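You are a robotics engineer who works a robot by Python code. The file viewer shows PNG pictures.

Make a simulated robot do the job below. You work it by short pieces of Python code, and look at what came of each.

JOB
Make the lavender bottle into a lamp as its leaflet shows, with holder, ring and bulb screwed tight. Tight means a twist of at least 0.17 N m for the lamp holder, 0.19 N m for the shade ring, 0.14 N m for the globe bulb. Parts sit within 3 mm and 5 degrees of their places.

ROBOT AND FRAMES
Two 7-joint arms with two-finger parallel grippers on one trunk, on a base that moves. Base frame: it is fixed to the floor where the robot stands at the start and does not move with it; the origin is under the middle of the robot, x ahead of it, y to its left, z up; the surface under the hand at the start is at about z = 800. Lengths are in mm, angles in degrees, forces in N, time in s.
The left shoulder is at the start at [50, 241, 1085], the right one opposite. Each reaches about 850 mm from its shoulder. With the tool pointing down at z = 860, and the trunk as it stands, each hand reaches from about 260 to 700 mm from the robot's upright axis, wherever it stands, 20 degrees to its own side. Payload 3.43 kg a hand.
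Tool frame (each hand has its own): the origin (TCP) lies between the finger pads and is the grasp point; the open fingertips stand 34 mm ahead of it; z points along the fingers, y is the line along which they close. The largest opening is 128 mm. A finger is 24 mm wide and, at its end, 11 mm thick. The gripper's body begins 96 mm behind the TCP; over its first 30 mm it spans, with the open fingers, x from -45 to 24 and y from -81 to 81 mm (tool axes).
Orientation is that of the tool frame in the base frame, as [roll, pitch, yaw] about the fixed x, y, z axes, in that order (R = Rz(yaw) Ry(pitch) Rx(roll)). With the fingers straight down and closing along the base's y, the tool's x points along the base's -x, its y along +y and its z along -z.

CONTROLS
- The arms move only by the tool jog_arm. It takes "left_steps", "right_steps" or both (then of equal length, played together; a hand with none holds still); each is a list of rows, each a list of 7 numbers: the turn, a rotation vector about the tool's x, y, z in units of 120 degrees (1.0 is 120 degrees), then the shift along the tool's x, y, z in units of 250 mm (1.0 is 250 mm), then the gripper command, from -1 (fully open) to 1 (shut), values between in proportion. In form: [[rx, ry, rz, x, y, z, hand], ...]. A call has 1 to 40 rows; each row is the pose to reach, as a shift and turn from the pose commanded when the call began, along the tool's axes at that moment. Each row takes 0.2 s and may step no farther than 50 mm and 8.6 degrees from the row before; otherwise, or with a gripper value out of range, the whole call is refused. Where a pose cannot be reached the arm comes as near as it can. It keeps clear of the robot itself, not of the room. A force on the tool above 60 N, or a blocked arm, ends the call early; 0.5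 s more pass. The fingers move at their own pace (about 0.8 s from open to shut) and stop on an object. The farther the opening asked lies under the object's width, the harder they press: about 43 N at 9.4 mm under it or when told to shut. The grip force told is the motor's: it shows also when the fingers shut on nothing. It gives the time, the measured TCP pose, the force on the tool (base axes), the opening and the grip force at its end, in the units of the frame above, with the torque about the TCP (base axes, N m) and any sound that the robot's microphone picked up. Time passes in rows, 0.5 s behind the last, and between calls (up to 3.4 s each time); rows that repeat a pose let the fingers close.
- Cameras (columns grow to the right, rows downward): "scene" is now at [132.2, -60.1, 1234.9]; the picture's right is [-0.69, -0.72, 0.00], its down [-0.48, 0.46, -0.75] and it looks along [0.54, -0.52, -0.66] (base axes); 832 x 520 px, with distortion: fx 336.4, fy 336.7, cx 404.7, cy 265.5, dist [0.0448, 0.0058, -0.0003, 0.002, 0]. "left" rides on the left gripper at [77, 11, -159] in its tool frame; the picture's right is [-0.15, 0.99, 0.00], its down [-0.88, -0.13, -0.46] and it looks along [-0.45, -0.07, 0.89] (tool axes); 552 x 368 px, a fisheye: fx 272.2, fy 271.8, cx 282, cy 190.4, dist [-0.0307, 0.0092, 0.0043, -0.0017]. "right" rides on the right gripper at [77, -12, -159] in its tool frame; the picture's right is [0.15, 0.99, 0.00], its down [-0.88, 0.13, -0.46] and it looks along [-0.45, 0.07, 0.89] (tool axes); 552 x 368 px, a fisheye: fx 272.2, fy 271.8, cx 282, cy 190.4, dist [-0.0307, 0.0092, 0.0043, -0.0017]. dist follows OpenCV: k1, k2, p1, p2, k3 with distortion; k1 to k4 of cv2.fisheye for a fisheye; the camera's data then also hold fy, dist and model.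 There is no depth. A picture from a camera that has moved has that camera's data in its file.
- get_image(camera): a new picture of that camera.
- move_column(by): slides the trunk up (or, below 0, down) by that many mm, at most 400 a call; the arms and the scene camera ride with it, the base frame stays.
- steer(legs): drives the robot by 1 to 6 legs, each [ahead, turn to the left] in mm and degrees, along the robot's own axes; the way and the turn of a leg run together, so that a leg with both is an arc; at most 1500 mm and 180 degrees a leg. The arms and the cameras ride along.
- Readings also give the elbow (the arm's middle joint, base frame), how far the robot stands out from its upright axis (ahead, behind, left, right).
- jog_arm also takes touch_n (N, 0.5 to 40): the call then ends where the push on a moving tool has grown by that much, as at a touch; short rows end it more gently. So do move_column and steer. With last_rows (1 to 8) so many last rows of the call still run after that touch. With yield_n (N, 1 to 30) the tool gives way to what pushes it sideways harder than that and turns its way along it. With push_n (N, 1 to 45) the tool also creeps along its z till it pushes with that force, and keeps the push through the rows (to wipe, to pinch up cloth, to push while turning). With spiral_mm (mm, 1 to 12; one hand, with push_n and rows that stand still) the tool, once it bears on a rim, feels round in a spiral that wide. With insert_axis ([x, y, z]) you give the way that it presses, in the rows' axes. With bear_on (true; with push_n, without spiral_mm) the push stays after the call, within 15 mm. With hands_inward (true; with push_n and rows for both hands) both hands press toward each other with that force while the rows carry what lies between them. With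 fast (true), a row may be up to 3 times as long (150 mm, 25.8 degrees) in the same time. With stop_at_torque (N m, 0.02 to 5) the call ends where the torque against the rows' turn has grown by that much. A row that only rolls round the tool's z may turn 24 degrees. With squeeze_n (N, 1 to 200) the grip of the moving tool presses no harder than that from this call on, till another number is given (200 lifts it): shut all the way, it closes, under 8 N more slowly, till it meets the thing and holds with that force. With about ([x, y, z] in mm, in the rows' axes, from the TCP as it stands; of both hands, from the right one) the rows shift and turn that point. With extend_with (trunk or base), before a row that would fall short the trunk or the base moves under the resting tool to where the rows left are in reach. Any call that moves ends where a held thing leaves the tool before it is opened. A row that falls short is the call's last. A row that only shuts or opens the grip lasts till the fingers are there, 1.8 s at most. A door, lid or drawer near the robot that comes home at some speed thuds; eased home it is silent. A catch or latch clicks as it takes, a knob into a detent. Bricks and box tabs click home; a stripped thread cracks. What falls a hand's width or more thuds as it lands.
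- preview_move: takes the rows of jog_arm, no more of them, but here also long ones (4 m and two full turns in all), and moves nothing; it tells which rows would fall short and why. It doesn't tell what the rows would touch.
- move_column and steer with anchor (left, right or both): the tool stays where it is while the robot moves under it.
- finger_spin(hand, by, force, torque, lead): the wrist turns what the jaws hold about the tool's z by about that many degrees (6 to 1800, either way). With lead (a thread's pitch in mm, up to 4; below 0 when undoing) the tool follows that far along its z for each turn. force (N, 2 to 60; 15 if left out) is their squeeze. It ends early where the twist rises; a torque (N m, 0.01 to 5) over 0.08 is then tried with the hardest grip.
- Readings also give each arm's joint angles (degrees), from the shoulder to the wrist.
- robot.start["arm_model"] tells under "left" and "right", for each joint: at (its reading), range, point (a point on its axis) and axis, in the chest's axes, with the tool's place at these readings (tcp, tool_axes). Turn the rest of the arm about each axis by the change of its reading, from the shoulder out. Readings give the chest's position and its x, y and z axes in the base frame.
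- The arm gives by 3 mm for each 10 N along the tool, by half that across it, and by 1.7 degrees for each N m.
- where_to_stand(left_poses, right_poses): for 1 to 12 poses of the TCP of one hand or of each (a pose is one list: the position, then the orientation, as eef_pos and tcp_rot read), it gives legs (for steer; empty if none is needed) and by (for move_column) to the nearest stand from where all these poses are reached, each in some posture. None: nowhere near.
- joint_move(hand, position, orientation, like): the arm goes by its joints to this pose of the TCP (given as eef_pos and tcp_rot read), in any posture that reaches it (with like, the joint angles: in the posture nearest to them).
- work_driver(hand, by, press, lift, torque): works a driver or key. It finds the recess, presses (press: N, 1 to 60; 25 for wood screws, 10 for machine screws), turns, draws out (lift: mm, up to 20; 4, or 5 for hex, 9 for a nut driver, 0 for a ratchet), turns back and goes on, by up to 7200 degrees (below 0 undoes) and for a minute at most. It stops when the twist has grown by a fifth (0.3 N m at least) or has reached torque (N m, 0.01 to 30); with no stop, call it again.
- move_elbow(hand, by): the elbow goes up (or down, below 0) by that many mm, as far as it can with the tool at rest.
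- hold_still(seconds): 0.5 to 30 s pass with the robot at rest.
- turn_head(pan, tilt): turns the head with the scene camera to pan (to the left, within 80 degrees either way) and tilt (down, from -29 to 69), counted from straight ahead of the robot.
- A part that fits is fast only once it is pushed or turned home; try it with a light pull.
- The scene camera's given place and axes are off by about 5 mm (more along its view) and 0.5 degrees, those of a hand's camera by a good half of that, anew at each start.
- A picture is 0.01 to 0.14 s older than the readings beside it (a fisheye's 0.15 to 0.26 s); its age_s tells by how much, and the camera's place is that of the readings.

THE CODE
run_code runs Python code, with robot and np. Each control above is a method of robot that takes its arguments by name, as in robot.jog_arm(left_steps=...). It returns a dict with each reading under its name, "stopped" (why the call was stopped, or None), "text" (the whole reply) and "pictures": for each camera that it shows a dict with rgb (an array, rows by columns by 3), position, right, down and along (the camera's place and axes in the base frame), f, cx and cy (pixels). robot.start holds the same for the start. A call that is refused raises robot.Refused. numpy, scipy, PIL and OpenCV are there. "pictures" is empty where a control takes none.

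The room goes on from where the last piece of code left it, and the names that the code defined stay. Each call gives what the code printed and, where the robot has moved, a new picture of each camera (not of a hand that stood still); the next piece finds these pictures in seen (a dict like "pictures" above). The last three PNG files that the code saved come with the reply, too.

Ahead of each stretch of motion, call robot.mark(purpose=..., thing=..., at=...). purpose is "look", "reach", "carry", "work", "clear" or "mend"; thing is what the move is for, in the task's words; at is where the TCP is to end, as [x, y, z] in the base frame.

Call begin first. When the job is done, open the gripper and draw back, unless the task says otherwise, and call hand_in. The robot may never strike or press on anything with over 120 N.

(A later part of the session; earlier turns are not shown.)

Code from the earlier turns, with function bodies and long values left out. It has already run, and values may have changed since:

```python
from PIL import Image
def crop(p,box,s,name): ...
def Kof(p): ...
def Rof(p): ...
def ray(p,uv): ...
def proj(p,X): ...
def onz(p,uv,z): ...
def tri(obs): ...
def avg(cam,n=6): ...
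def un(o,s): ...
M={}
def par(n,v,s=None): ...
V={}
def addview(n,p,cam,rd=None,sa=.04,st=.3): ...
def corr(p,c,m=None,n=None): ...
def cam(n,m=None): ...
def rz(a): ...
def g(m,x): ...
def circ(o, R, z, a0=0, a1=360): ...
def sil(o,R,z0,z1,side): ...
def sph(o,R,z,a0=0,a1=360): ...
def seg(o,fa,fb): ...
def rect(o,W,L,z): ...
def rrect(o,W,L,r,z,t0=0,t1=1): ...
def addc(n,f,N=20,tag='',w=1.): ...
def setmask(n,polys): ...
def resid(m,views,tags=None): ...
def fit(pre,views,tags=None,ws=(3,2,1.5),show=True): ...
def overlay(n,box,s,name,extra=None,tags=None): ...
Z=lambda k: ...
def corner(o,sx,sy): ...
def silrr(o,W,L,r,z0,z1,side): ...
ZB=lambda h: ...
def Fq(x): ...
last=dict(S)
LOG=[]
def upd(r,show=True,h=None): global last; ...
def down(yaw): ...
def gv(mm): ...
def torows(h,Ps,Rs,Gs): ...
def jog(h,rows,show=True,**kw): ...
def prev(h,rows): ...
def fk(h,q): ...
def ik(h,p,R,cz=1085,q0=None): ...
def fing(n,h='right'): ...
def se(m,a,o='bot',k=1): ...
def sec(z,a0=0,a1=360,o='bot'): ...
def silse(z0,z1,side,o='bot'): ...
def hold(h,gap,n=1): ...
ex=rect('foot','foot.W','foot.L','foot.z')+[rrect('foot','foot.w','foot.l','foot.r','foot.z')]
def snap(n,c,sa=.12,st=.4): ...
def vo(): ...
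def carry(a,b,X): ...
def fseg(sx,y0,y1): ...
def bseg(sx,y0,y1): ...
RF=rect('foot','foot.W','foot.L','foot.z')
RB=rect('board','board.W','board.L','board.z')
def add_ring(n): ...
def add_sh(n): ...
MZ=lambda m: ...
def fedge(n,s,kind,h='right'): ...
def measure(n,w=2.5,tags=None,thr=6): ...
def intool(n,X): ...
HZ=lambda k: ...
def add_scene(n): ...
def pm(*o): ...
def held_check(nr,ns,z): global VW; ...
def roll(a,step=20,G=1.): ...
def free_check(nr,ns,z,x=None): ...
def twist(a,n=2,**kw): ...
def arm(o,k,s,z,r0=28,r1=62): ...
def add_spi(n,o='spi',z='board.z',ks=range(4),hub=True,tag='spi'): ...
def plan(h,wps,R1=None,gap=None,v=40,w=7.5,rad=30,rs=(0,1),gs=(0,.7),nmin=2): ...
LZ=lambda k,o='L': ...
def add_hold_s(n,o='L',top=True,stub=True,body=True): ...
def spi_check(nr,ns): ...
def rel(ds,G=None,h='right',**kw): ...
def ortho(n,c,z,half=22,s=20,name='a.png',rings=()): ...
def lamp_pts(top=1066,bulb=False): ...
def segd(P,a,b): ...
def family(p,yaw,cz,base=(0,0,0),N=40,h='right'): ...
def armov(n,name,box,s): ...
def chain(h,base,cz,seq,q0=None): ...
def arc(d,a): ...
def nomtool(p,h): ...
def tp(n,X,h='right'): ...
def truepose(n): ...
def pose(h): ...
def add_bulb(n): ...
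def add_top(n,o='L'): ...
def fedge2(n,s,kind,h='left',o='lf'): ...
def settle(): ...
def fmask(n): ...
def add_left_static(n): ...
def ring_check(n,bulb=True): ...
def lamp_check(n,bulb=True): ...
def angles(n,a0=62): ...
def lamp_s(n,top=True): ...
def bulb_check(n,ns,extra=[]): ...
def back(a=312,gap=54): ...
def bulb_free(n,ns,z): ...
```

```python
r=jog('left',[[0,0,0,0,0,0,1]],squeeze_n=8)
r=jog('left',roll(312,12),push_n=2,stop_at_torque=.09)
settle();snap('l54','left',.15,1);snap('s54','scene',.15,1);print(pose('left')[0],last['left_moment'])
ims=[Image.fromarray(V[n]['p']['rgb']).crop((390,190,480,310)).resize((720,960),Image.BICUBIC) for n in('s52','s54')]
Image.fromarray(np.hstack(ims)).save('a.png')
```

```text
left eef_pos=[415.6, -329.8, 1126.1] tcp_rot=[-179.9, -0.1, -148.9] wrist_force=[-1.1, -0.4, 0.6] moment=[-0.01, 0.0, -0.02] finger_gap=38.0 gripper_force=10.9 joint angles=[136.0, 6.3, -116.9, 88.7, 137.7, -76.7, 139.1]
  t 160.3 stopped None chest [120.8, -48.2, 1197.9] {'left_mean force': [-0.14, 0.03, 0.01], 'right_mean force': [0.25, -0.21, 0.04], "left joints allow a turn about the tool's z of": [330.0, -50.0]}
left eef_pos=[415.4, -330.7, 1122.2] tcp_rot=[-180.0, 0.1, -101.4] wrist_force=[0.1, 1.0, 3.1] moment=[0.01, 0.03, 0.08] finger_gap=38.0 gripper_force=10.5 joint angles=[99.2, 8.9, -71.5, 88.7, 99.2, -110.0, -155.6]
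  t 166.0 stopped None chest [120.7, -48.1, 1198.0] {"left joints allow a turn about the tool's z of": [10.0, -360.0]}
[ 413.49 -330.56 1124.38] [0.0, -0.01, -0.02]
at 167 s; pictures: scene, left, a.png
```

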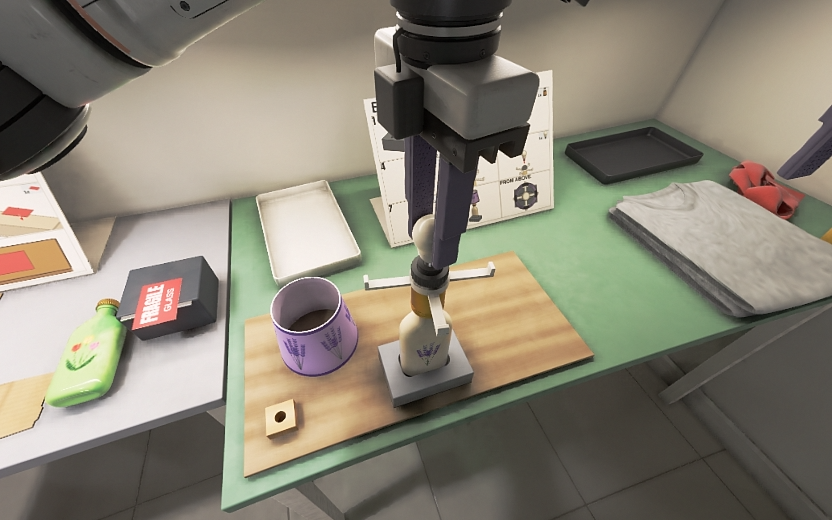

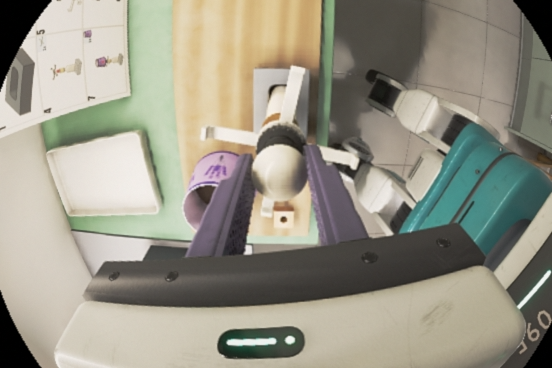

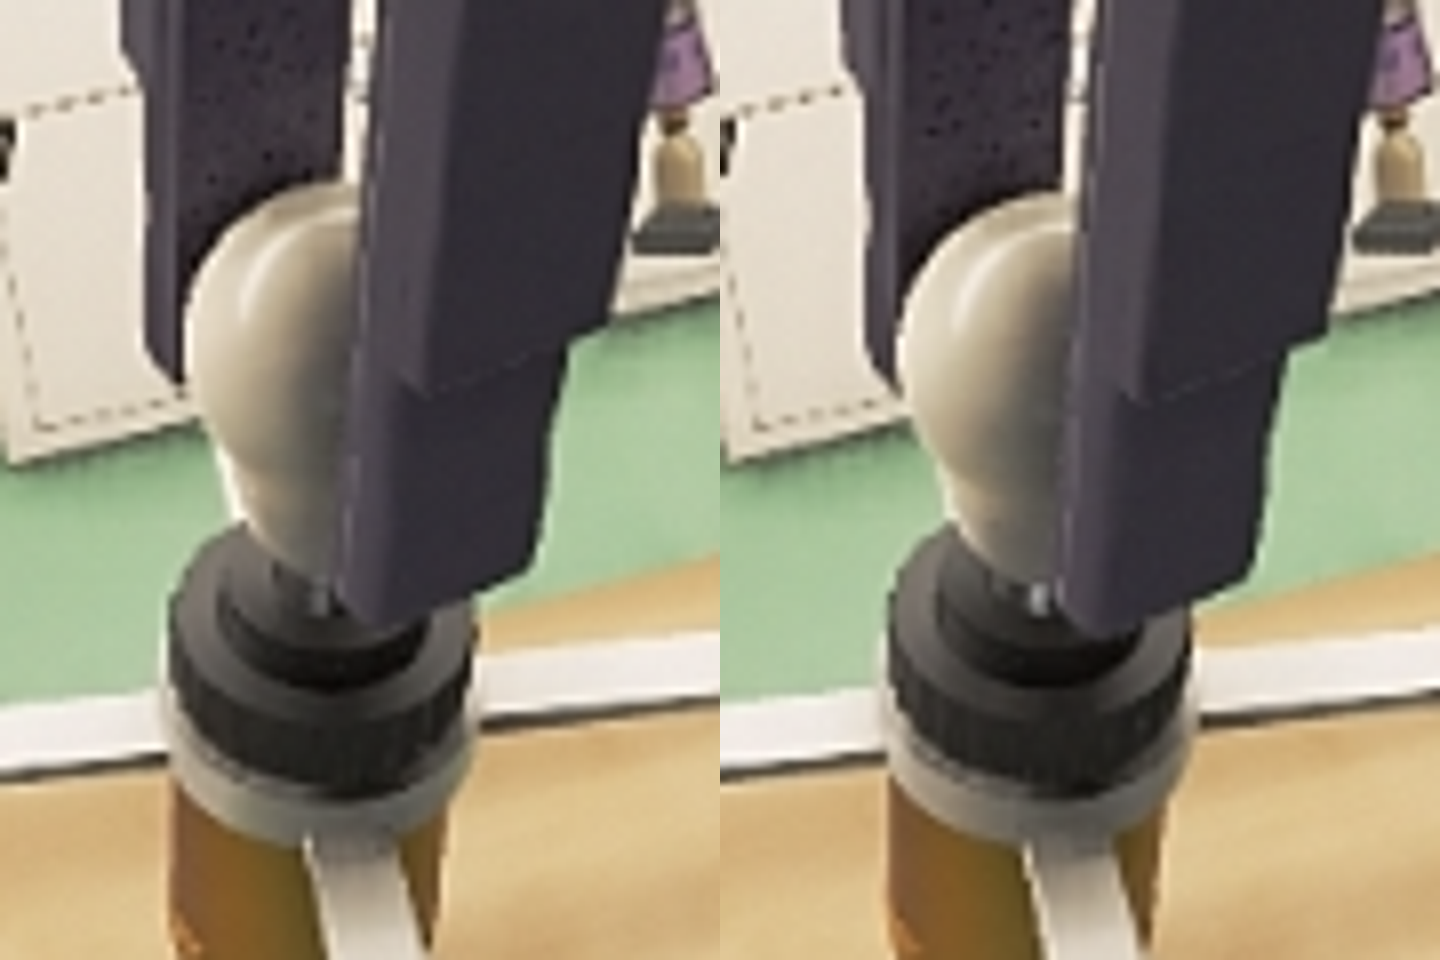

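```python
r=back()
r=jog('left',[[0,0,0,0,0,0,1]],squeeze_n=8)
r=jog('left',roll(312,8),push_n=2,stop_at_torque=.09)
settle();snap('l55','left',.15,1);snap('s55','scene',.15,1);print(pose('left')[0],last['left_moment']);angles('s55',60)
ims=[Image.fromarray(V[n]['p']['rgb']).crop((390,190,480,310)).resize((720,960),Image.BICUBIC) for n in('s54','s55')]
Image.fromarray(np.hstack(ims)).save('a.png')
```

```text
left eef_pos=[416.8, -331.4, 1123.2] tcp_rot=[179.7, 0.0, -148.6] wrist_force=[0.7, 0.2, 0.2] moment=[0.01, 0.03, 0.0] finger_gap=53.9 gripper_force=0.0 joint angles=[133.5, 7.0, -114.2, 88.3, 134.9, -78.6, 141.1]
  t 170.4 stopped None chest [120.9, -48.2, 1197.8] {"left joints allow a turn about the tool's z of": [330.0, -50.0]}
left eef_pos=[416.1, -331.4, 1122.4] tcp_rot=[179.7, 0.0, -149.2] wrist_force=[0.6, -0.5, 0.1] moment=[-0.02, 0.0, -0.01] finger_gap=38.2 gripper_force=8.3 joint angles=[133.4, 7.1, -114.1, 88.5, 134.8, -78.6, 140.9]
  t 172.0 stopped None chest [120.8, -48.2, 1197.8] {'left_mean force': [-0.01, -0.01, 0.09], 'right_mean force': [-0.08, -0.03, -0.09], "left joints allow a turn about the tool's z of": [330.0, -50.0]}
left eef_pos=[416.7, -330.9, 1119.8] tcp_rot=[180.0, 0.0, -101.5] wrist_force=[-0.3, -1.2, 1.8] moment=[0.01, -0.04, 0.0] finger_gap=38.2 gripper_force=7.8 joint angles=[98.4, 8.9, -71.0, 89.1, 98.5, -110.2, -155.4]
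  t 180.3 stopped None chest [120.6, -48.2, 1197.9] {"left joints allow a turn about the tool's z of": [10.0, -360.0]}
[ 415.17 -330.09 1121.04] [0.0, -0.07, 0.01]
s55 carrier [ 416.95 -329.39   58.67] foot [ 417.15 -331.02  -20.88]
at 181 s; pictures: scene, a.png
```

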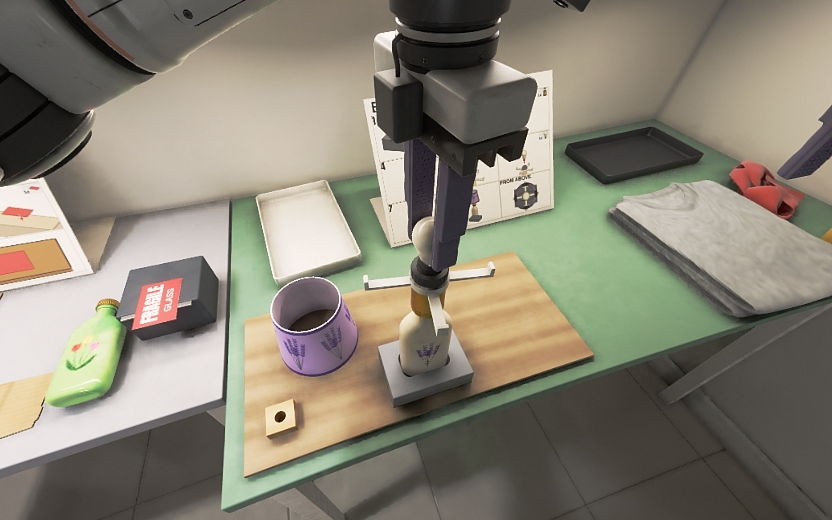

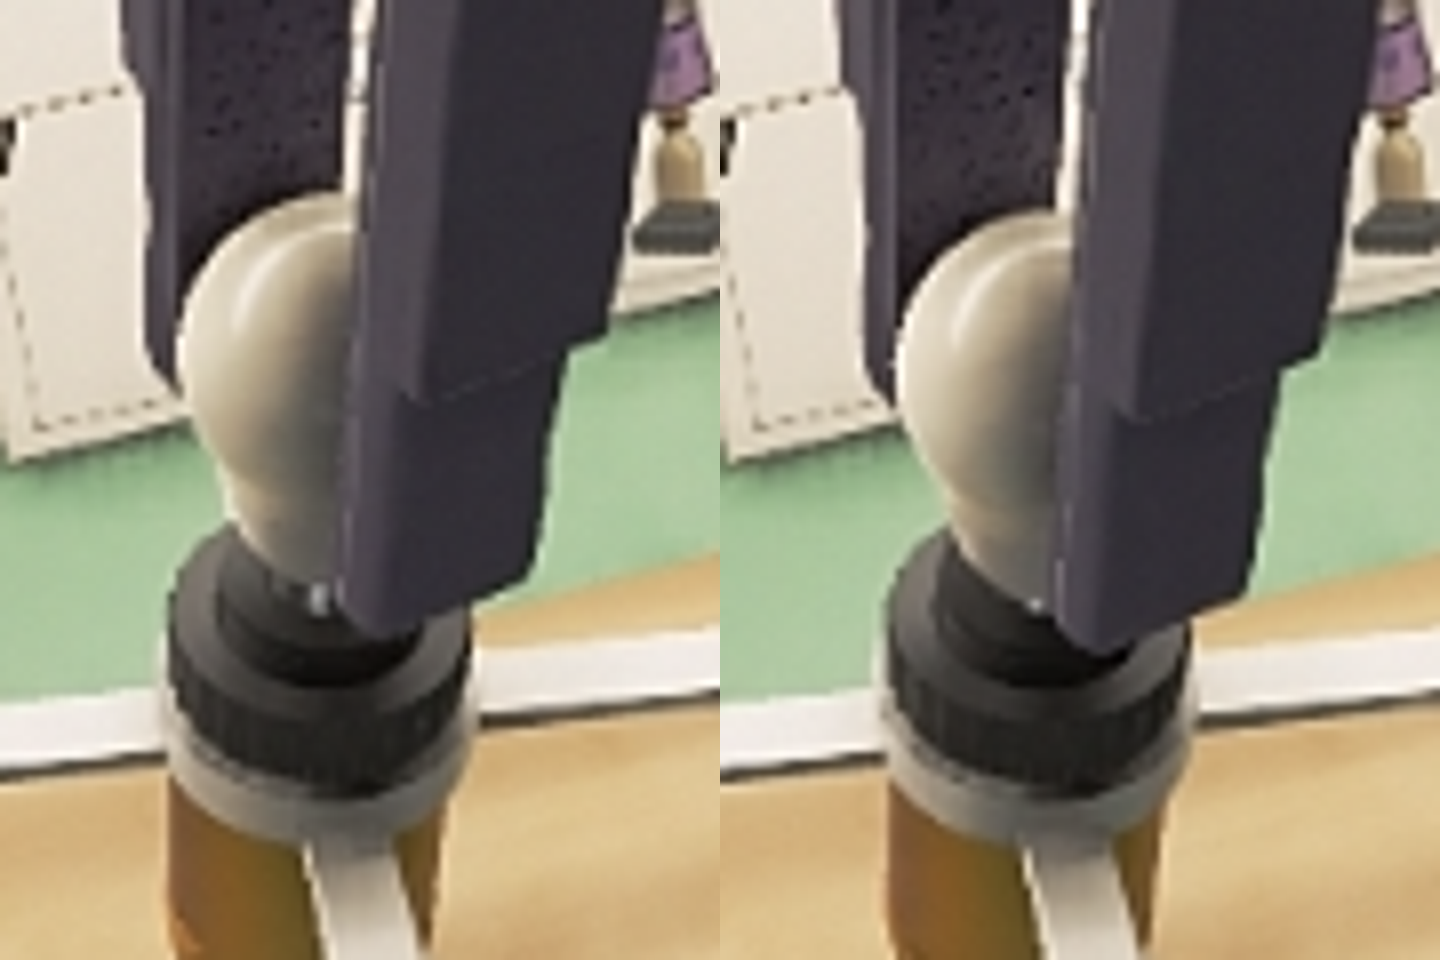

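```python
r=back(290)
r=jog('left',[[0,0,0,0,0,0,1]],squeeze_n=8)
st=[3,4,5,6]+[8]*18+[4]*18
r=jog('left',[[0,0,float(a)/120,0,0,0,1] for a in np.cumsum(st)],push_n=2,stop_at_torque=.09)
settle();snap('l56','left',.15,1);snap('s56','scene',.15,1);print(pose('left')[0],last['left_moment']);angles('s56',60)
ims=[Image.fromarray(V[n]['p']['rgb']).crop((390,190,480,310)).resize((720,960),Image.BICUBIC) for n in('s55','s56')]
Image.fromarray(np.hstack(ims)).save('a.png')
```

```text
left eef_pos=[416.2, -330.3, 1117.8] tcp_rot=[179.6, 0.0, -170.7] wrist_force=[0.6, 0.1, 0.0] moment=[0.02, 0.01, 0.0] finger_gap=54.0 gripper_force=0.2 joint angles=[134.7, 6.2, -116.3, 88.7, 136.6, -77.0, 118.2]
  t 184.2 stopped None chest [120.9, -47.9, 1198.3] {"left joints allow a turn about the tool's z of": [300.0, -70.0]}
left eef_pos=[416.4, -330.3, 1117.9] tcp_rot=[179.6, 0.0, -171.2] wrist_force=[0.1, 0.5, 0.4] moment=[0.02, -0.01, 0.02] finger_gap=37.9 gripper_force=7.9 joint angles=[134.6, 6.2, -116.2, 88.7, 136.5, -77.0, 117.9]
  t 185.8 stopped None chest [121.0, -47.8, 1198.3] {'left_mean force': [0.18, -0.07, 0.12], 'right_mean force': [-0.13, 0.1, -0.07], "left joints allow a turn about the tool's z of": [300.0, -70.0]}
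left eef_pos=[415.5, -330.8, 1117.5] tcp_rot=[-179.8, -0.1, 27.0] wrist_force=[-0.5, 0.2, 0.0] moment=[0.02, 0.0, -0.04] finger_gap=38.0 gripper_force=7.1 joint angles=[110.6, 11.3, -86.6, 89.1, 110.4, -97.6, -30.2]
  t 191.0 stopped stopped in row 24 (left hand): the torque grew by the amount asked; the commanded pose is now the measured one chest [121.0, -47.7, 1198.3] {"left joints allow a turn about the tool's z of": [140.0, -230.0], 'stopped in row 24 (left hand)': 'the torque grew by the amount asked; the commanded pose is now the measured one'}
[ 413.29 -329.19 1118.72] [0.05, 0.04, -0.05]
s56 carrier [ 416.46 -329.41   62.07] foot [ 417.15 -331.06  -20.89]
at 192 s; pictures: scene, left, a.png
```

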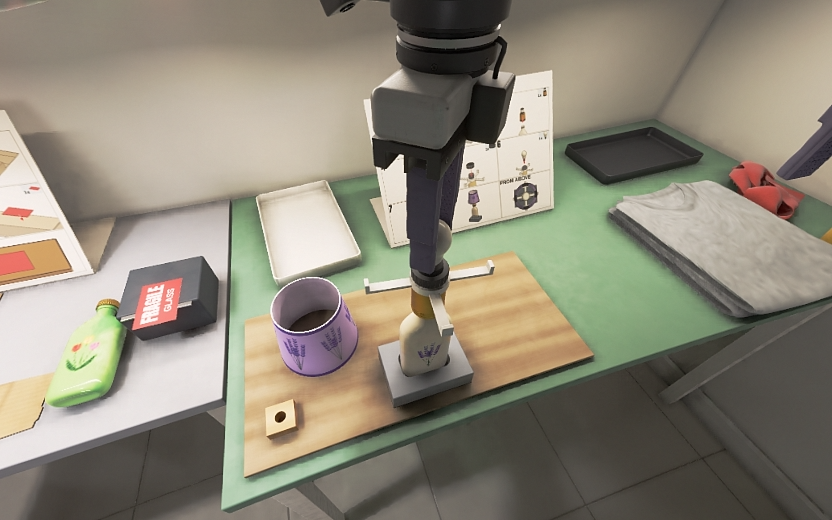

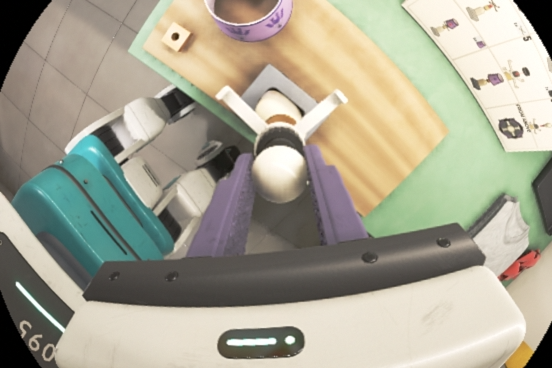

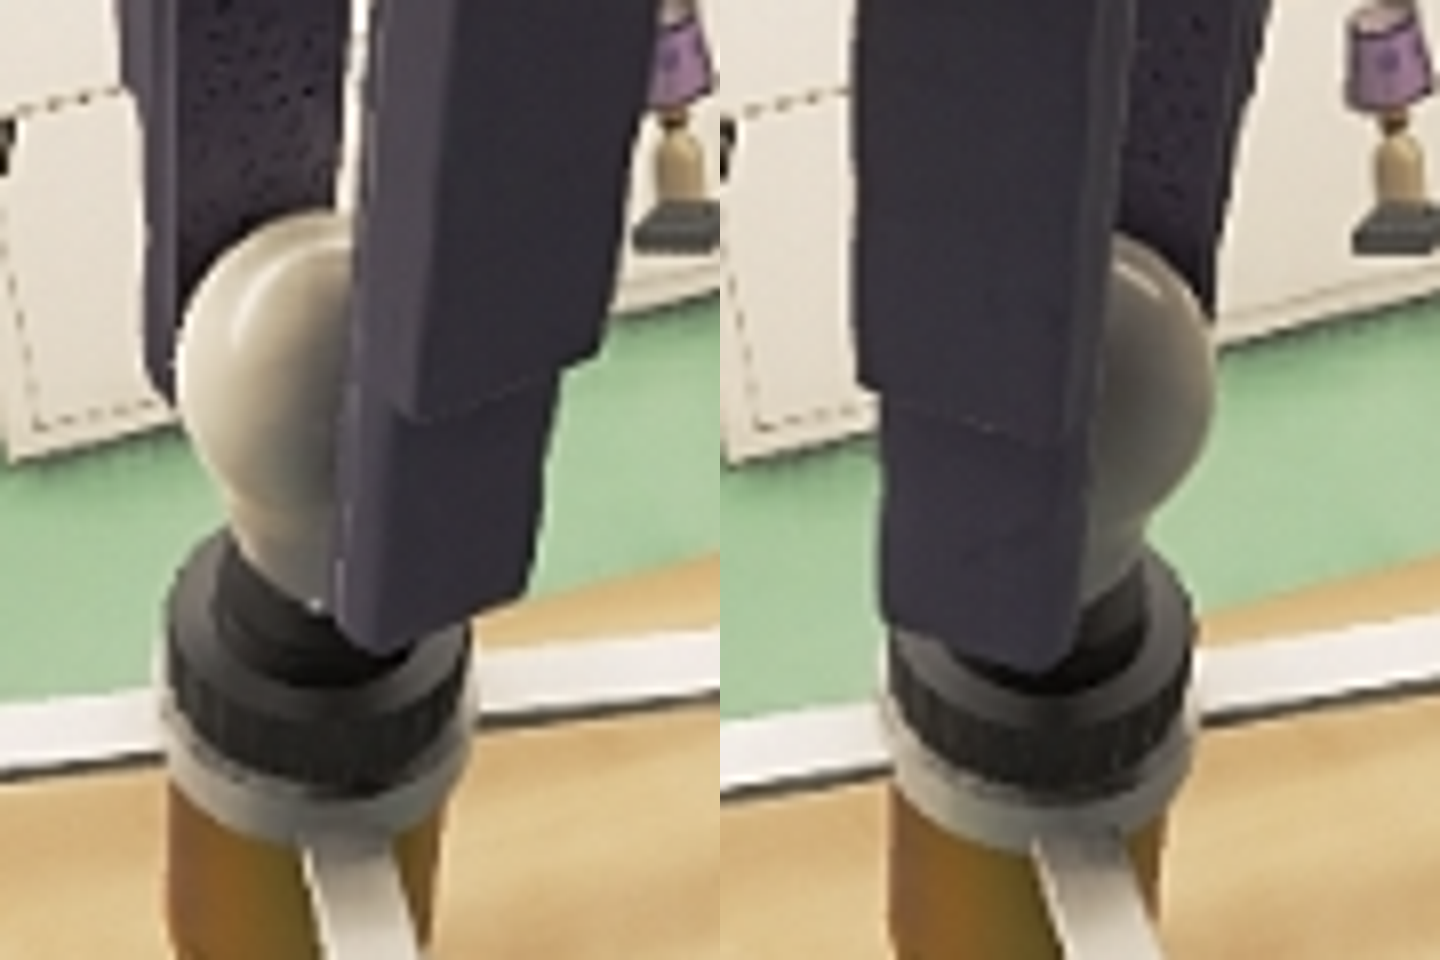

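```python
r=jog('left',roll(30,.8),stop_at_torque=.25,squeeze_n=13)
r=jog('left',[[0,0,.7/120,0,0,0,1],[0,0,1.3/120,0,0,0,1],[0,0,1.3/120,0,0,0,1]])
print([l for l in r['text'].split('\n') if 'sound' in l or 'heard' in l])
snap('s57','scene',.15,1);angles('s57',58.5)
print([ (l['clock'],[x for x in l['text'].split('\n') if any(w in x for w in('sound','heard','crack','click','thud'))]) for l in LOG if 'clock' in l and any(w in l['text'] for w in('sound','heard','crack','click','thud'))])
```

```text
left eef_pos=[413.7, -331.7, 1118.2] tcp_rot=[-179.8, 0.0, 7.0] wrist_force=[0.7, 0.4, -0.3] moment=[0.02, -0.02, 0.03] finger_gap=37.5 gripper_force=11.4 joint angles=[109.2, 11.0, -84.9, 89.1, 109.1, -98.9, -49.7]
  t 198.6 stopped stopped in row 28 (left hand): the torque grew by the amount asked; the commanded pose is now the measured one chest [121.0, -47.8, 1198.7] {"left joints allow a turn about the tool's z of": [120.0, -250.0], 'stopped in row 28 (left hand)': 'the torque grew by the amount asked; the commanded pose is now the measured one'}
left eef_pos=[413.8, -331.7, 1118.2] tcp_rot=[-179.8, 0.1, 6.1] wrist_force=[0.3, 0.3, -0.7] moment=[0.01, 0.04, 0.17] finger_gap=37.5 gripper_force=11.1 joint angles=[109.1, 11.0, -84.7, 89.1, 109.0, -99.0, -50.5]
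  t 199.2 stopped None chest [121.0, -47.8, 1198.7] {"left joints allow a turn about the tool's z of": [120.0, -250.0]}
[]
s57 carrier [ 415.82 -330.04   58.19] foot [ 417.13 -331.08  -21.01]
[]
at 199 s; pictures: scene, left
```

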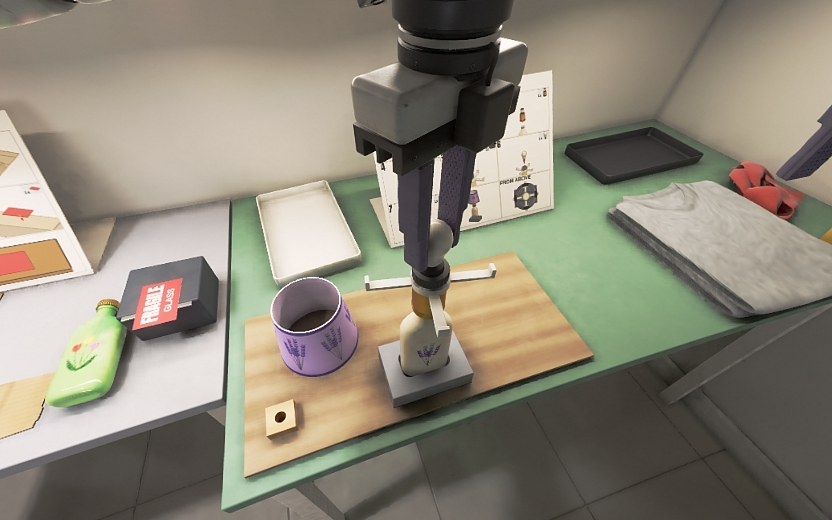

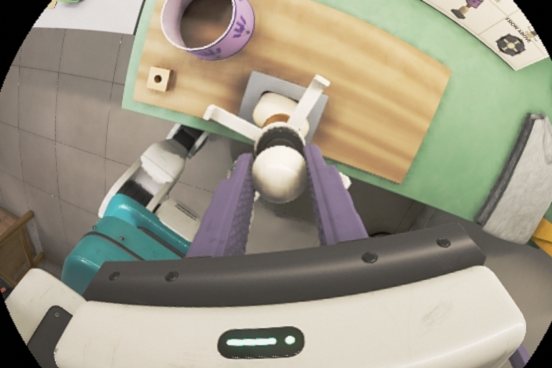

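```python
for i in range(2):
    r=jog('left',roll(3,1))
snap('s58','scene',.15,1);angles('s58',58.2)
```

```text
left eef_pos=[413.8, -332.1, 1118.2] tcp_rot=[-179.7, 0.0, 3.2] wrist_force=[-0.1, -0.6, -1.0] moment=[-0.01, 0.01, 0.24] finger_gap=37.5 gripper_force=11.8 joint angles=[108.8, 10.9, -84.4, 88.9, 108.7, -99.3, -53.4]
  t 200.1 stopped None chest [121.0, -47.8, 1198.7] {"left joints allow a turn about the tool's z of": [120.0, -260.0]}
left eef_pos=[413.6, -331.7, 1118.1] tcp_rot=[-179.9, 0.1, -0.1] wrist_force=[0.2, -0.1, 2.2] moment=[0.03, -0.03, 0.27] finger_gap=37.6 gripper_force=12.2 joint angles=[108.5, 10.9, -84.0, 89.1, 108.3, -99.5, -56.4]
  t 200.9 stopped None chest [120.8, -47.7, 1198.7] {"left joints allow a turn about the tool's z of": [110.0, -260.0]}
s58 carrier [ 415.83 -329.99   58.12] foot [ 417.14 -331.03  -21.04]
at 201 s; pictures: scene, left
```

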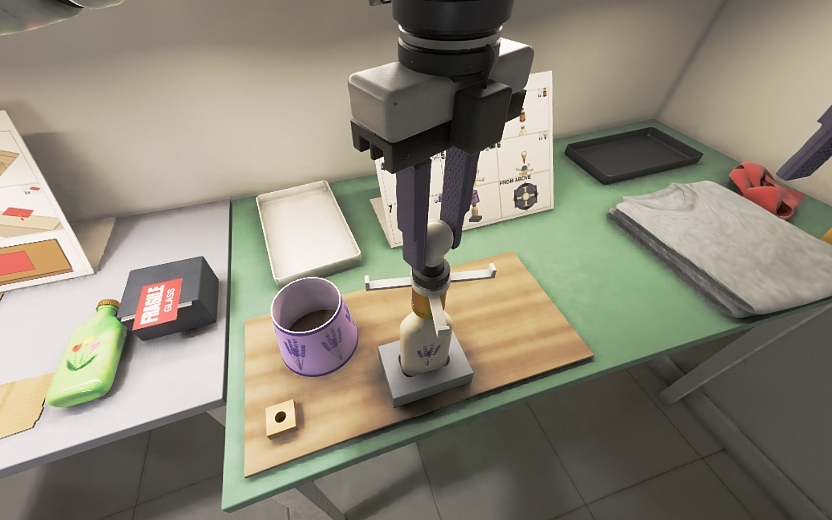

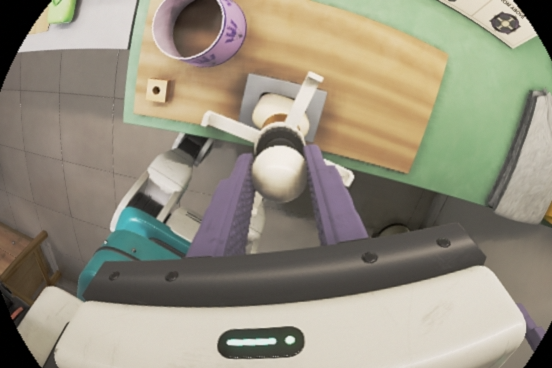

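```python
p,R=pose('left')
robot.mark(purpose='work',thing='globe bulb',at=[float(x) for x in p])
r=jog('left',roll(-8,2))
settle()
snap('s59','scene',.15,1); angles('s59',65.5)
```

```text
left eef_pos=[414.0, -331.5, 1118.1] tcp_rot=[-179.6, 0.1, 7.3] wrist_force=[-0.2, -0.4, 2.0] moment=[-0.01, -0.02, -0.21] finger_gap=37.5 gripper_force=12.0 joint angles=[108.7, 11.0, -84.4, 89.0, 108.7, -99.3, -49.4]
  t 202.1 stopped None chest [120.9, -47.7, 1198.7] {"left joints allow a turn about the tool's z of": [120.0, -250.0]}
s59 carrier [ 415.96 -329.6    64.95] foot [ 417.12 -331.04  -20.98]
at 203 s; pictures: scene, left
```

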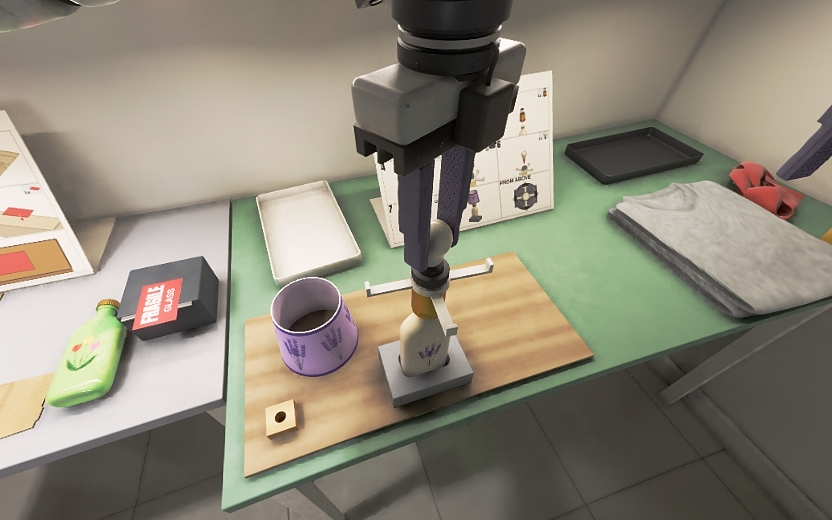

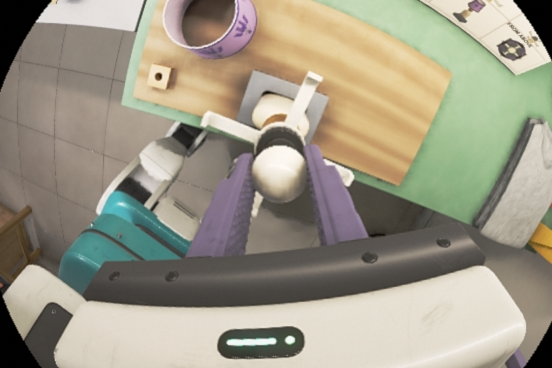

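```python
r=robot.hold_still(seconds=.5); print(r['text']); upd(r,False)
print([k for k in V.keys()][-8:])
for n in list(V.keys())[-8:]:
    print(n,{k:v for k,v in V[n].items() if k in ('last','info','rd')} and '', V[n].keys()) ; break
overlay('s59',(340,220,520,420),5,'a.png')
```

```text
clock: 203.1
left_eef_pos: [414.0, -331.4, 1118.1]
left_tcp_rot: [-179.8, 0.0, 7.3]
left_wrist_force: [0.5, 1.4, 2.2]
left_mean force: [0.21, 0.66, 2.57]
left_moment: [0.02, -0.04, -0.11]
left_finger_gap: 37.5
left_gripper_force: 11.5
left_joint angles: [108.7, 11.0, -84.4, 89.1, 108.7, -99.3, -49.3]
left_elbow: [562.3, -77.4, 1295.4]
right_eef_pos: [199.4, -570.6, 1185.7]
right_tcp_rot: [179.8, 0.0, 66.4]
right_wrist_force: [0.1, 0.2, -0.4]
right_mean force: [0.28, 0.39, 0.34]
right_moment: [0.02, 0.01, -0.04]
right_finger_gap: 69.5
right_gripper_force: 0.1
right_joint angles: [-26.8, 128.4, 45.7, 96.5, -54.8, 96.8, -77.0]
right_elbow: [-87.6, -503.4, 1377.8]
trunk travel left (down, up): [-370.0, 31.0]
robot x, y, heading: [121.1, -48.2, -42.9]
stands out: [490.0, 280.0, 337.0, 549.0]
chest position: [120.9, -47.7, 1198.7]
chest axes: [[0.7319, -0.6814, 0.0002], [0.6814, 0.7319, 0.0], [-0.0001, 0.0001, 1.0]]
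head pan, tilt: [3.9, 47.9]
['s54', 'l55', 's55', 'l56', 's56', 's57', 's58', 's59']
s54  dict_keys(['p', 'cam', 'rd', 'img', 'curves', 'mask'])
at 203 s; pictures: scene, a.png
```

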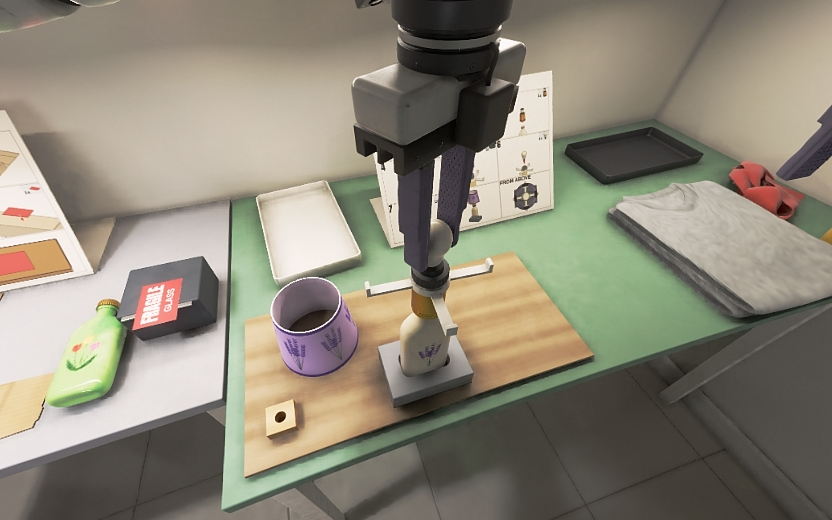

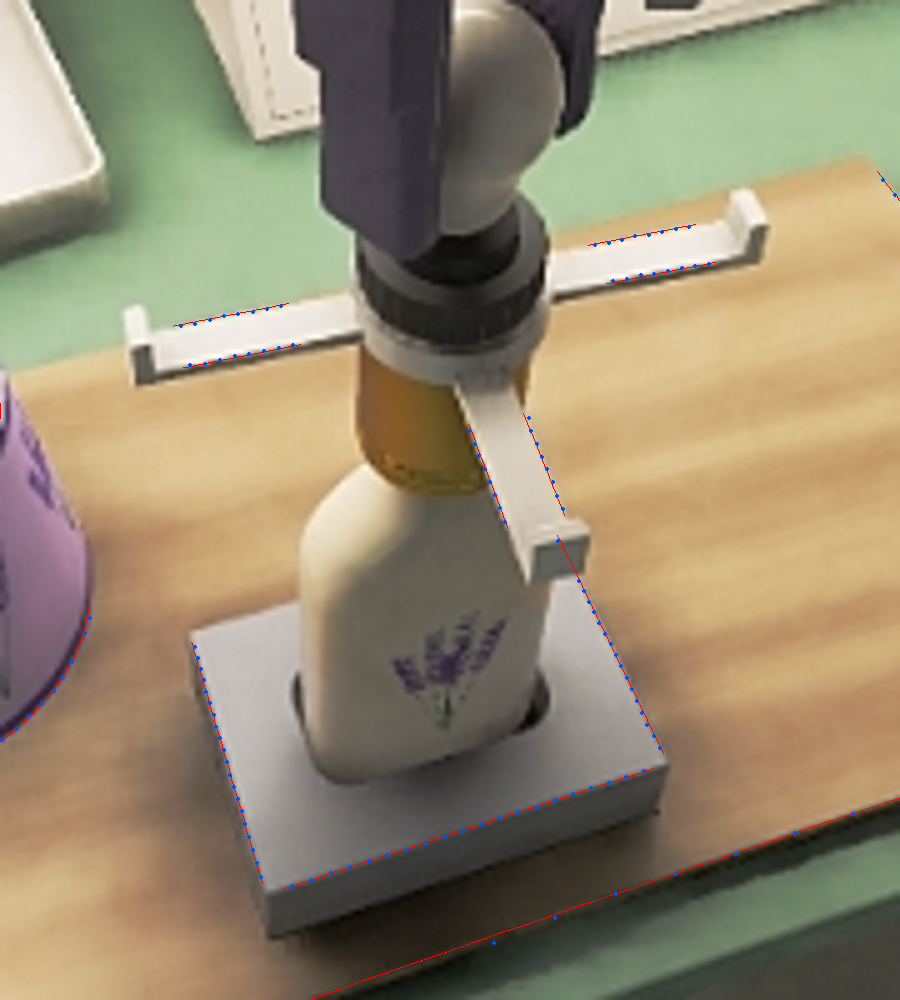

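```python
ms=[];mr=[]
for i in range(6):
    r=robot.hold_still(seconds=.5); upd(r,False); ms.append(r['left_moment']); mr.append(r['right_moment'])
print(np.array(ms)); print(np.mean(ms,0),np.std(ms,0),np.mean(mr,0),np.std(mr,0))
for n in ('s54','s55','s56','s57','s58','s59'):
    rd=V[n]['rd']; print(n,rd.get('clock'),rd.get('left_tcp_rot'),rd.get('left_moment'),rd.get('left_wrist_force'),rd.get('left_finger_gap'),rd.get('left_joint angles')[-1], M.get('a'+n+'.a'))
```

```text
[[-0.04  0.   -0.07]
 [-0.02  0.02 -0.1 ]
 [ 0.   -0.04 -0.07]
 [-0.03  0.01 -0.05]
 [-0.06  0.03 -0.06]
 [-0.04  0.01 -0.08]]
[-0.03  0.01 -0.07] [0.02 0.02 0.02] [-0.01 -0.01 -0.  ] [0.01 0.02 0.01]
s54 166.5 [-180.0, 0.1, -101.4] [0.0, -0.01, -0.02] [-0.4, -0.8, 3.3] 38.0 -155.6 None
s55 180.8 [180.0, 0.0, -101.5] [0.0, -0.07, 0.01] [0.1, 0.0, 2.1] 38.2 -155.4 58.66997630593178
s56 191.6 [-179.8, -0.1, 27.1] [0.05, 0.04, -0.05] [-0.4, 0.2, 0.2] 38.0 -30.2 62.0705134094242
s57 199.2 [-179.8, 0.1, 6.1] [0.01, 0.04, 0.17] [0.3, 0.3, -0.7] 37.5 -50.5 58.19418021825887
s58 200.9 [-179.9, 0.1, -0.1] [0.03, -0.03, 0.27] [0.2, -0.1, 2.2] 37.6 -56.4 58.116385645613285
s59 202.6 [-179.8, 0.0, 7.3] [0.0, 0.03, -0.11] [-0.2, 1.2, 2.3] 37.5 -49.3 64.94553427171759
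at 206 s; pictures: scene
```

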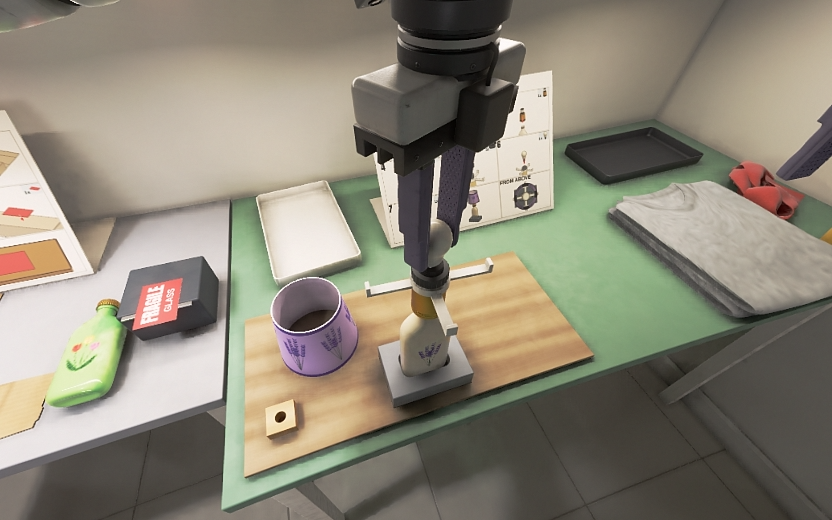

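```python
snap('s60','scene',.15,1); angles('s60',65)
import cv2
from PIL import Image
ims=[]
for n in ('s55','s56','s57','s58','s59','s60'):
    im=V[n]['p']['rgb'][305:410,370:480]
    ims.append(cv2.resize(im,None,fx=5,fy=5,interpolation=cv2.INTER_CUBIC))
Image.fromarray(np.vstack([np.hstack(ims[:3]),np.hstack(ims[3:])])).save('a.png')
def shift(a,b,box):
    x0,y0,x1,y1=box
    A=cv2.cvtColor(V[a]['p']['rgb'],cv2.COLOR_RGB2GRAY).astype(np.float32);B=cv2.cvtColor(V[b]['p']['rgb'],cv2.COLOR_RGB2GRAY).astype(np.float32)
    W=np.array([[1,0,x0],[0,1,y0]],np.float32)
    cc,W=cv2.findTransformECC(A[y0:y1,x0:x1].copy(),B,W,cv2.MOTION_TRANSLATION,(3,200,1e-6),None,3)
    return np.round([W[0,2]-x0,W[1,2]-y0,cc],2)
for n in ('s54','s55','s56','s57','s59','s60'):
    print(n,'label',shift('s58',n,(417,341,443,367)),'footcorner',shift('s58',n,(385,385,410,412)),shift('s58',n,(460,365,480,390)))
```

```text
s60 carrier [ 416.12 -329.39   65.21] foot [ 417.15 -331.06  -20.99]
s54 label [-0.23 -0.46  0.98] footcorner [-0.08 -0.15  1.  ] [ 0.19 -0.38  1.  ]
s55 label [-0.27 -0.45  0.98] footcorner [-0.1  -0.26  1.  ] [ 0.19 -0.41  1.  ]
s56 label [0.43 0.08 0.96] footcorner [ 0.05 -0.01  1.  ] [ 0.09 -0.16  1.  ]
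s57 label [ 0.04 -0.03  1.  ] footcorner [ 0.01 -0.01  1.  ] [ 0.02 -0.02  1.  ]
s59 label [ 0.91 -0.15  0.89] footcorner [ 0.01 -0.02  1.  ] [ 0.03 -0.02  1.  ]
s60 label [ 0.94 -0.21  0.88] footcorner [ 0.05 -0.03  1.  ] [ 0.03 -0.02  1.  ]
at 206 s; pictures: a.png
```

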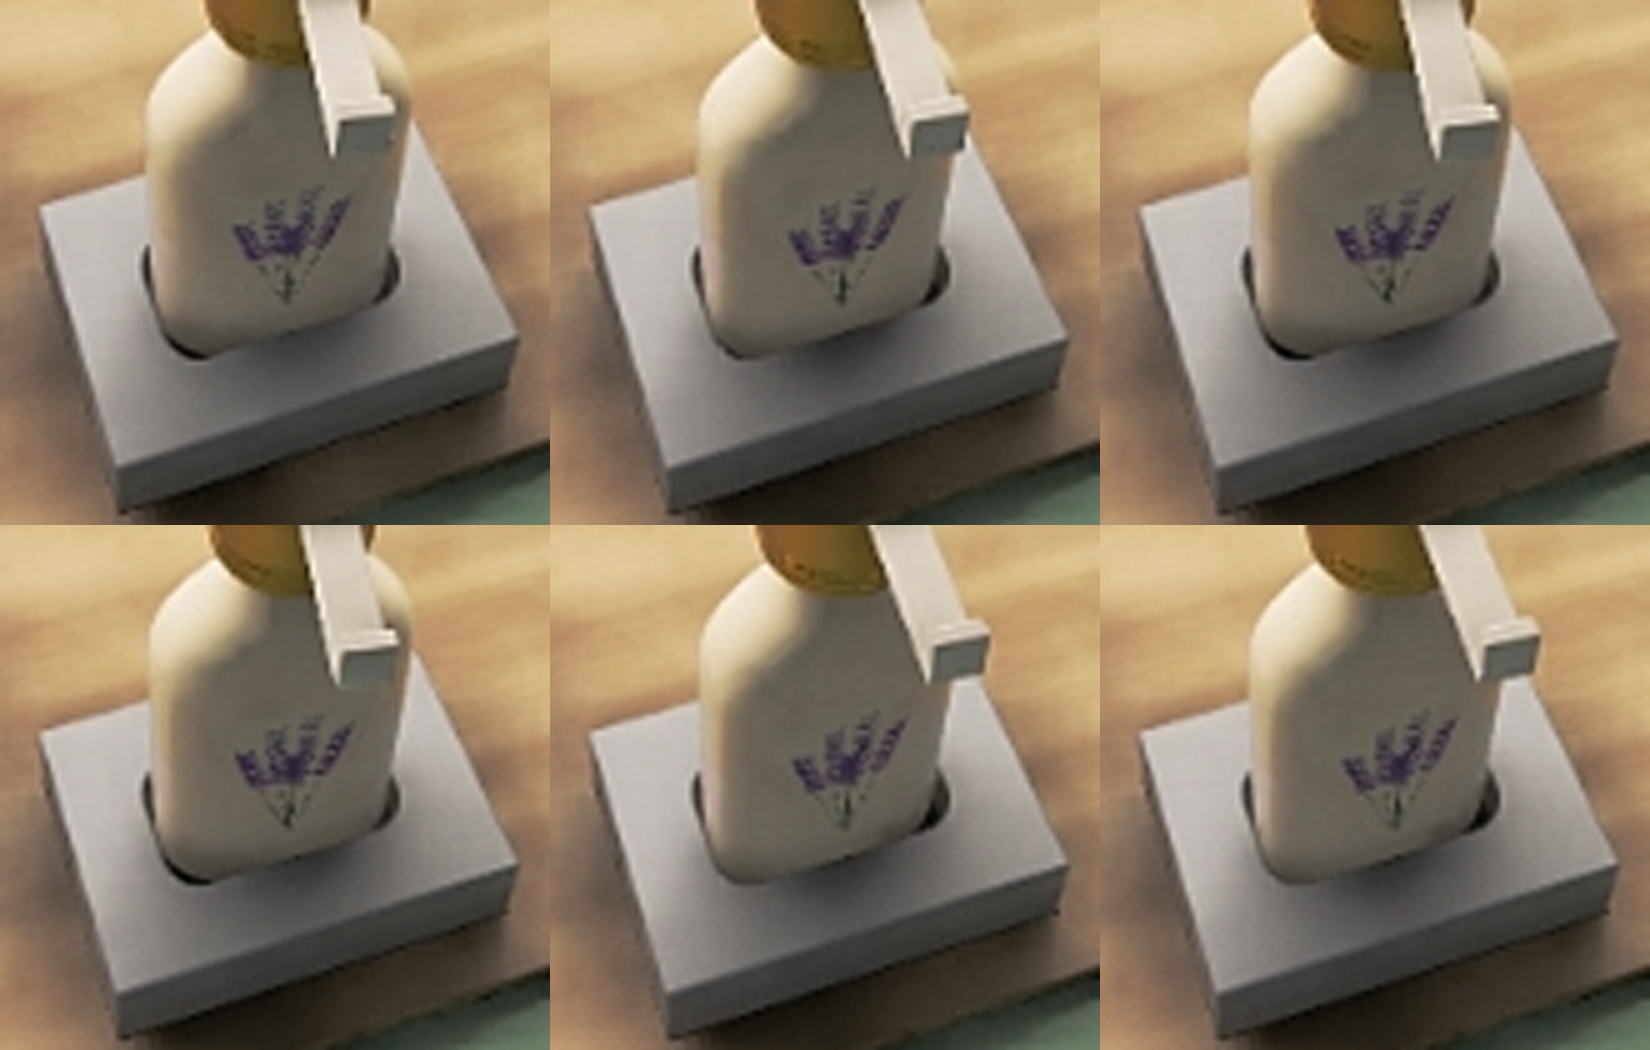

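```python
from scipy.ndimage import map_coordinates, gaussian_filter
from scipy.optimize import least_squares
def labelpts(a,dx=0,dy=0,off=19.2,S=np.arange(-24,24.1,.75),Zs=np.arange(850,930,1.)):
    a=np.radians(a); n=-np.array([np.cos(a),np.sin(a),0]); t=np.array([-np.sin(a),np.cos(a),0])
    s,z=np.meshgrid(S,Zs)
    return (np.array([417+dx,-331+dy,0])+n*off+s[...,None]*t+z[...,None]*np.array([0,0,1.]))
def samp(n,P,sg=.7):
    u=proj(cam(n),P.reshape(-1,3)); g=gaussian_filter(V[n]['p']['rgb'][...,1].astype(float),sg)
    return map_coordinates(g,[u[:,1],u[:,0]],order=3).reshape(P.shape[:2])
def hp(x): return x/gaussian_filter(x,8)
ims=[samp(n,labelpts(-24 if n in('s57','s58','s55') else -19)) for n in ('s55','s56','s57','s58','s59','s60')]
Image.fromarray(cv2.resize(np.hstack(ims)[::-1,::-1].clip(0,255).astype(np.uint8),None,fx=4,fy=4)).save('a.png')
def botturn(ref,n,a0=-25):
    A=hp(samp(ref,labelpts(a0)))
    f=lambda x:(hp(samp(n,labelpts(a0+x[0],x[1],x[2])))-A)[3:-3,3:-3].ravel()
    s=least_squares(f,[3,0,0],diff_step=None,x_scale=[1,.3,.3]); return np.round(s.x,2),round(float(np.std(s.fun)),4)
for ref in ('s57','s58'):
  for n in ('s40','s42','s43','s44','s45','s55','s56','s57','s58','s59','s60'):
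    try: print(ref,n,botturn(ref,n),round(M['a'+n+'.a']-M['a'+ref+'.a'],2))
    except Exception as e: print(n,e)
```

```text
s57 s40 (array([0.59, 0.35, 0.37]), 0.0169) 5.45
s57 s42 (array([6.25, 0.29, 0.94]), 0.0244) 8.91
s57 s43 (array([0.5 , 0.45, 0.07]), 0.022) 3.23
s57 s44 (array([0.32, 0.44, 0.03]), 0.022) 2.69
s57 s45 (array([0.11, 0.24, 0.16]), 0.0246) 0.37
s57 s55 (array([0.43, 0.41, 0.43]), 0.0256) 0.48
s57 s56 (array([ 3.97, -0.14,  0.78]), 0.0239) 3.88
s57 s57 (array([0., 0., 0.]), 0.0) 0.0
s57 s58 (array([-0.01,  0.  ,  0.07]), 0.007) -0.08
s57 s59 (array([ 7.28, -0.17,  0.87]), 0.0309) 6.75
s57 s60 (array([ 7.66, -0.07,  0.92]), 0.0313) 7.01
s58 s40 (array([0.61, 0.35, 0.31]), 0.0159) 5.53
s58 s42 (array([6.27, 0.28, 0.88]), 0.0243) 8.99
s58 s43 (array([0.56, 0.44, 0.04]), 0.0231) 3.31
s58 s44 (array([ 0.39,  0.44, -0.01]), 0.023) 2.77
s58 s45 (array([0.19, 0.22, 0.13]), 0.0249) 0.45
s58 s55 (array([0.51, 0.4 , 0.4 ]), 0.0258) 0.55
s58 s56 (array([ 4.01, -0.15,  0.73]), 0.024) 3.95
s58 s57 (array([ 0.01, -0.  , -0.07]), 0.007) 0.08
s58 s58 (array([0., 0., 0.]), 0.0) 0.0
s58 s59 (array([ 7.27, -0.19,  0.81]), 0.0305) 6.83
s58 s60 (array([ 7.67, -0.09,  0.87]), 0.0311) 7.09
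at 206 s; pictures: a.png
```

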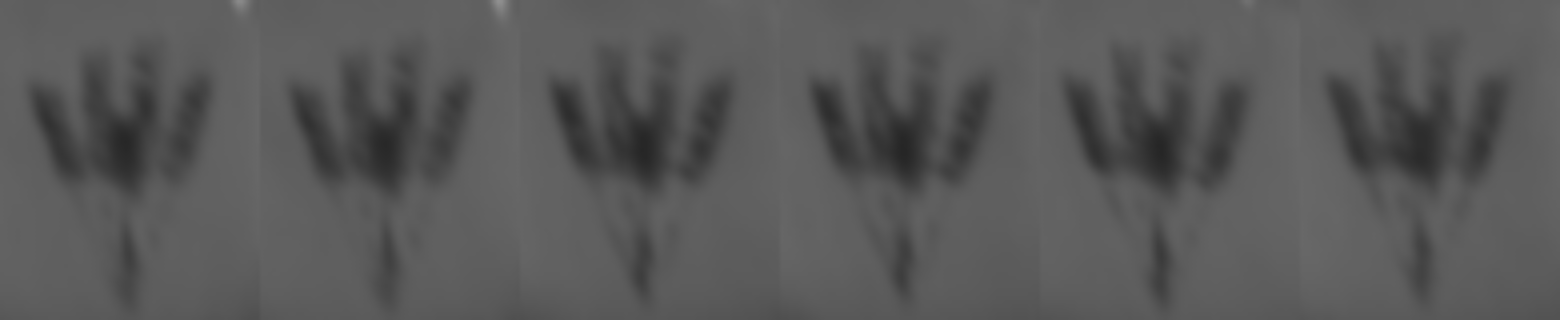

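```python
for yaw in (7,30,73):
    Ps=[(570,-226,1120),(570,-226,923),(570,-226,1180),(520,-260,1262),(415,-331,1262),(415,-331,1154)]
    r=robot.preview_move(left_steps=torows('left',[np.array(p,float) for p in Ps],[down(yaw)]*len(Ps),[-1]*len(Ps)))
    print(yaw,r['text'])
```

```text
7 every row is in reach
30 every row is in reach
73 every row is in reach
at 206 s; pictures: scene
```

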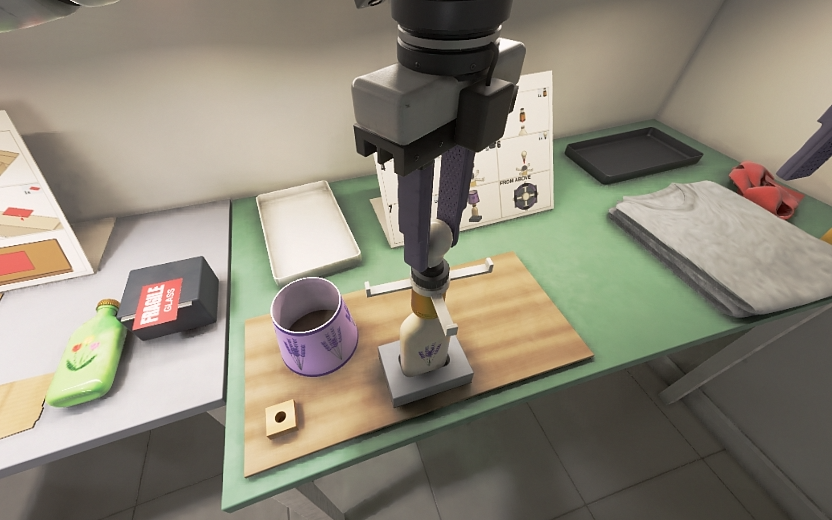

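```python
print('leaflet foot',onz(cam('s60'),(390,248),800),onz(cam('s60'),(370,199),800))
p,R=pose('left')
robot.mark(purpose='clear',thing='globe bulb',at=[float(x) for x in p])
jog('left',hold('left',72,1))
robot.mark(purpose='reach',thing='shade',at=[570.4,-225.8,923])
rows=plan('left',[(470,-310,1135),(570.4,-225.8,1110),(570.4,-225.8,966)],7,128,v=36,rad=50,gs=(0,.25))
prev('left',rows)
jog('left',rows)
settle()
snap('l61','left'); snap('s61','scene',.15,1)
```

```text
leaflet foot [ 680.98 -462.37  800.  ] [ 858.31 -531.51  800.  ]
left eef_pos=[415.5, -331.0, 1116.7] tcp_rot=[-179.7, 0.0, 7.4] wrist_force=[-0.4, 0.6, -0.6] moment=[-0.01, 0.01, 0.02] finger_gap=71.8 gripper_force=0.1 joint angles=[108.6, 11.1, -84.4, 89.0, 108.6, -99.3, -49.2]
  t 206.8 stopped None chest [120.9, -47.7, 1198.6] {'left_mean force': [0.05, -0.11, 0.69], 'right_mean force': [-0.04, -0.11, 0.05], "left joints allow a turn about the tool's z of": [120.0, -250.0]}
12 rows: every row is in reach
left eef_pos=[572.4, -224.3, 967.1] tcp_rot=[179.7, -0.1, 6.9] wrist_force=[-0.2, 0.6, -0.2] moment=[-0.07, -0.01, 0.03] finger_gap=128.1 gripper_force=0.1 joint angles=[92.0, 42.4, -91.7, 104.8, 91.1, -89.2, -67.7]
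  t 209.5 stopped None chest [121.0, -47.8, 1198.6] {"left joints allow a turn about the tool's z of": [100.0, -240.0]}
at 210 s; pictures: scene, left
```

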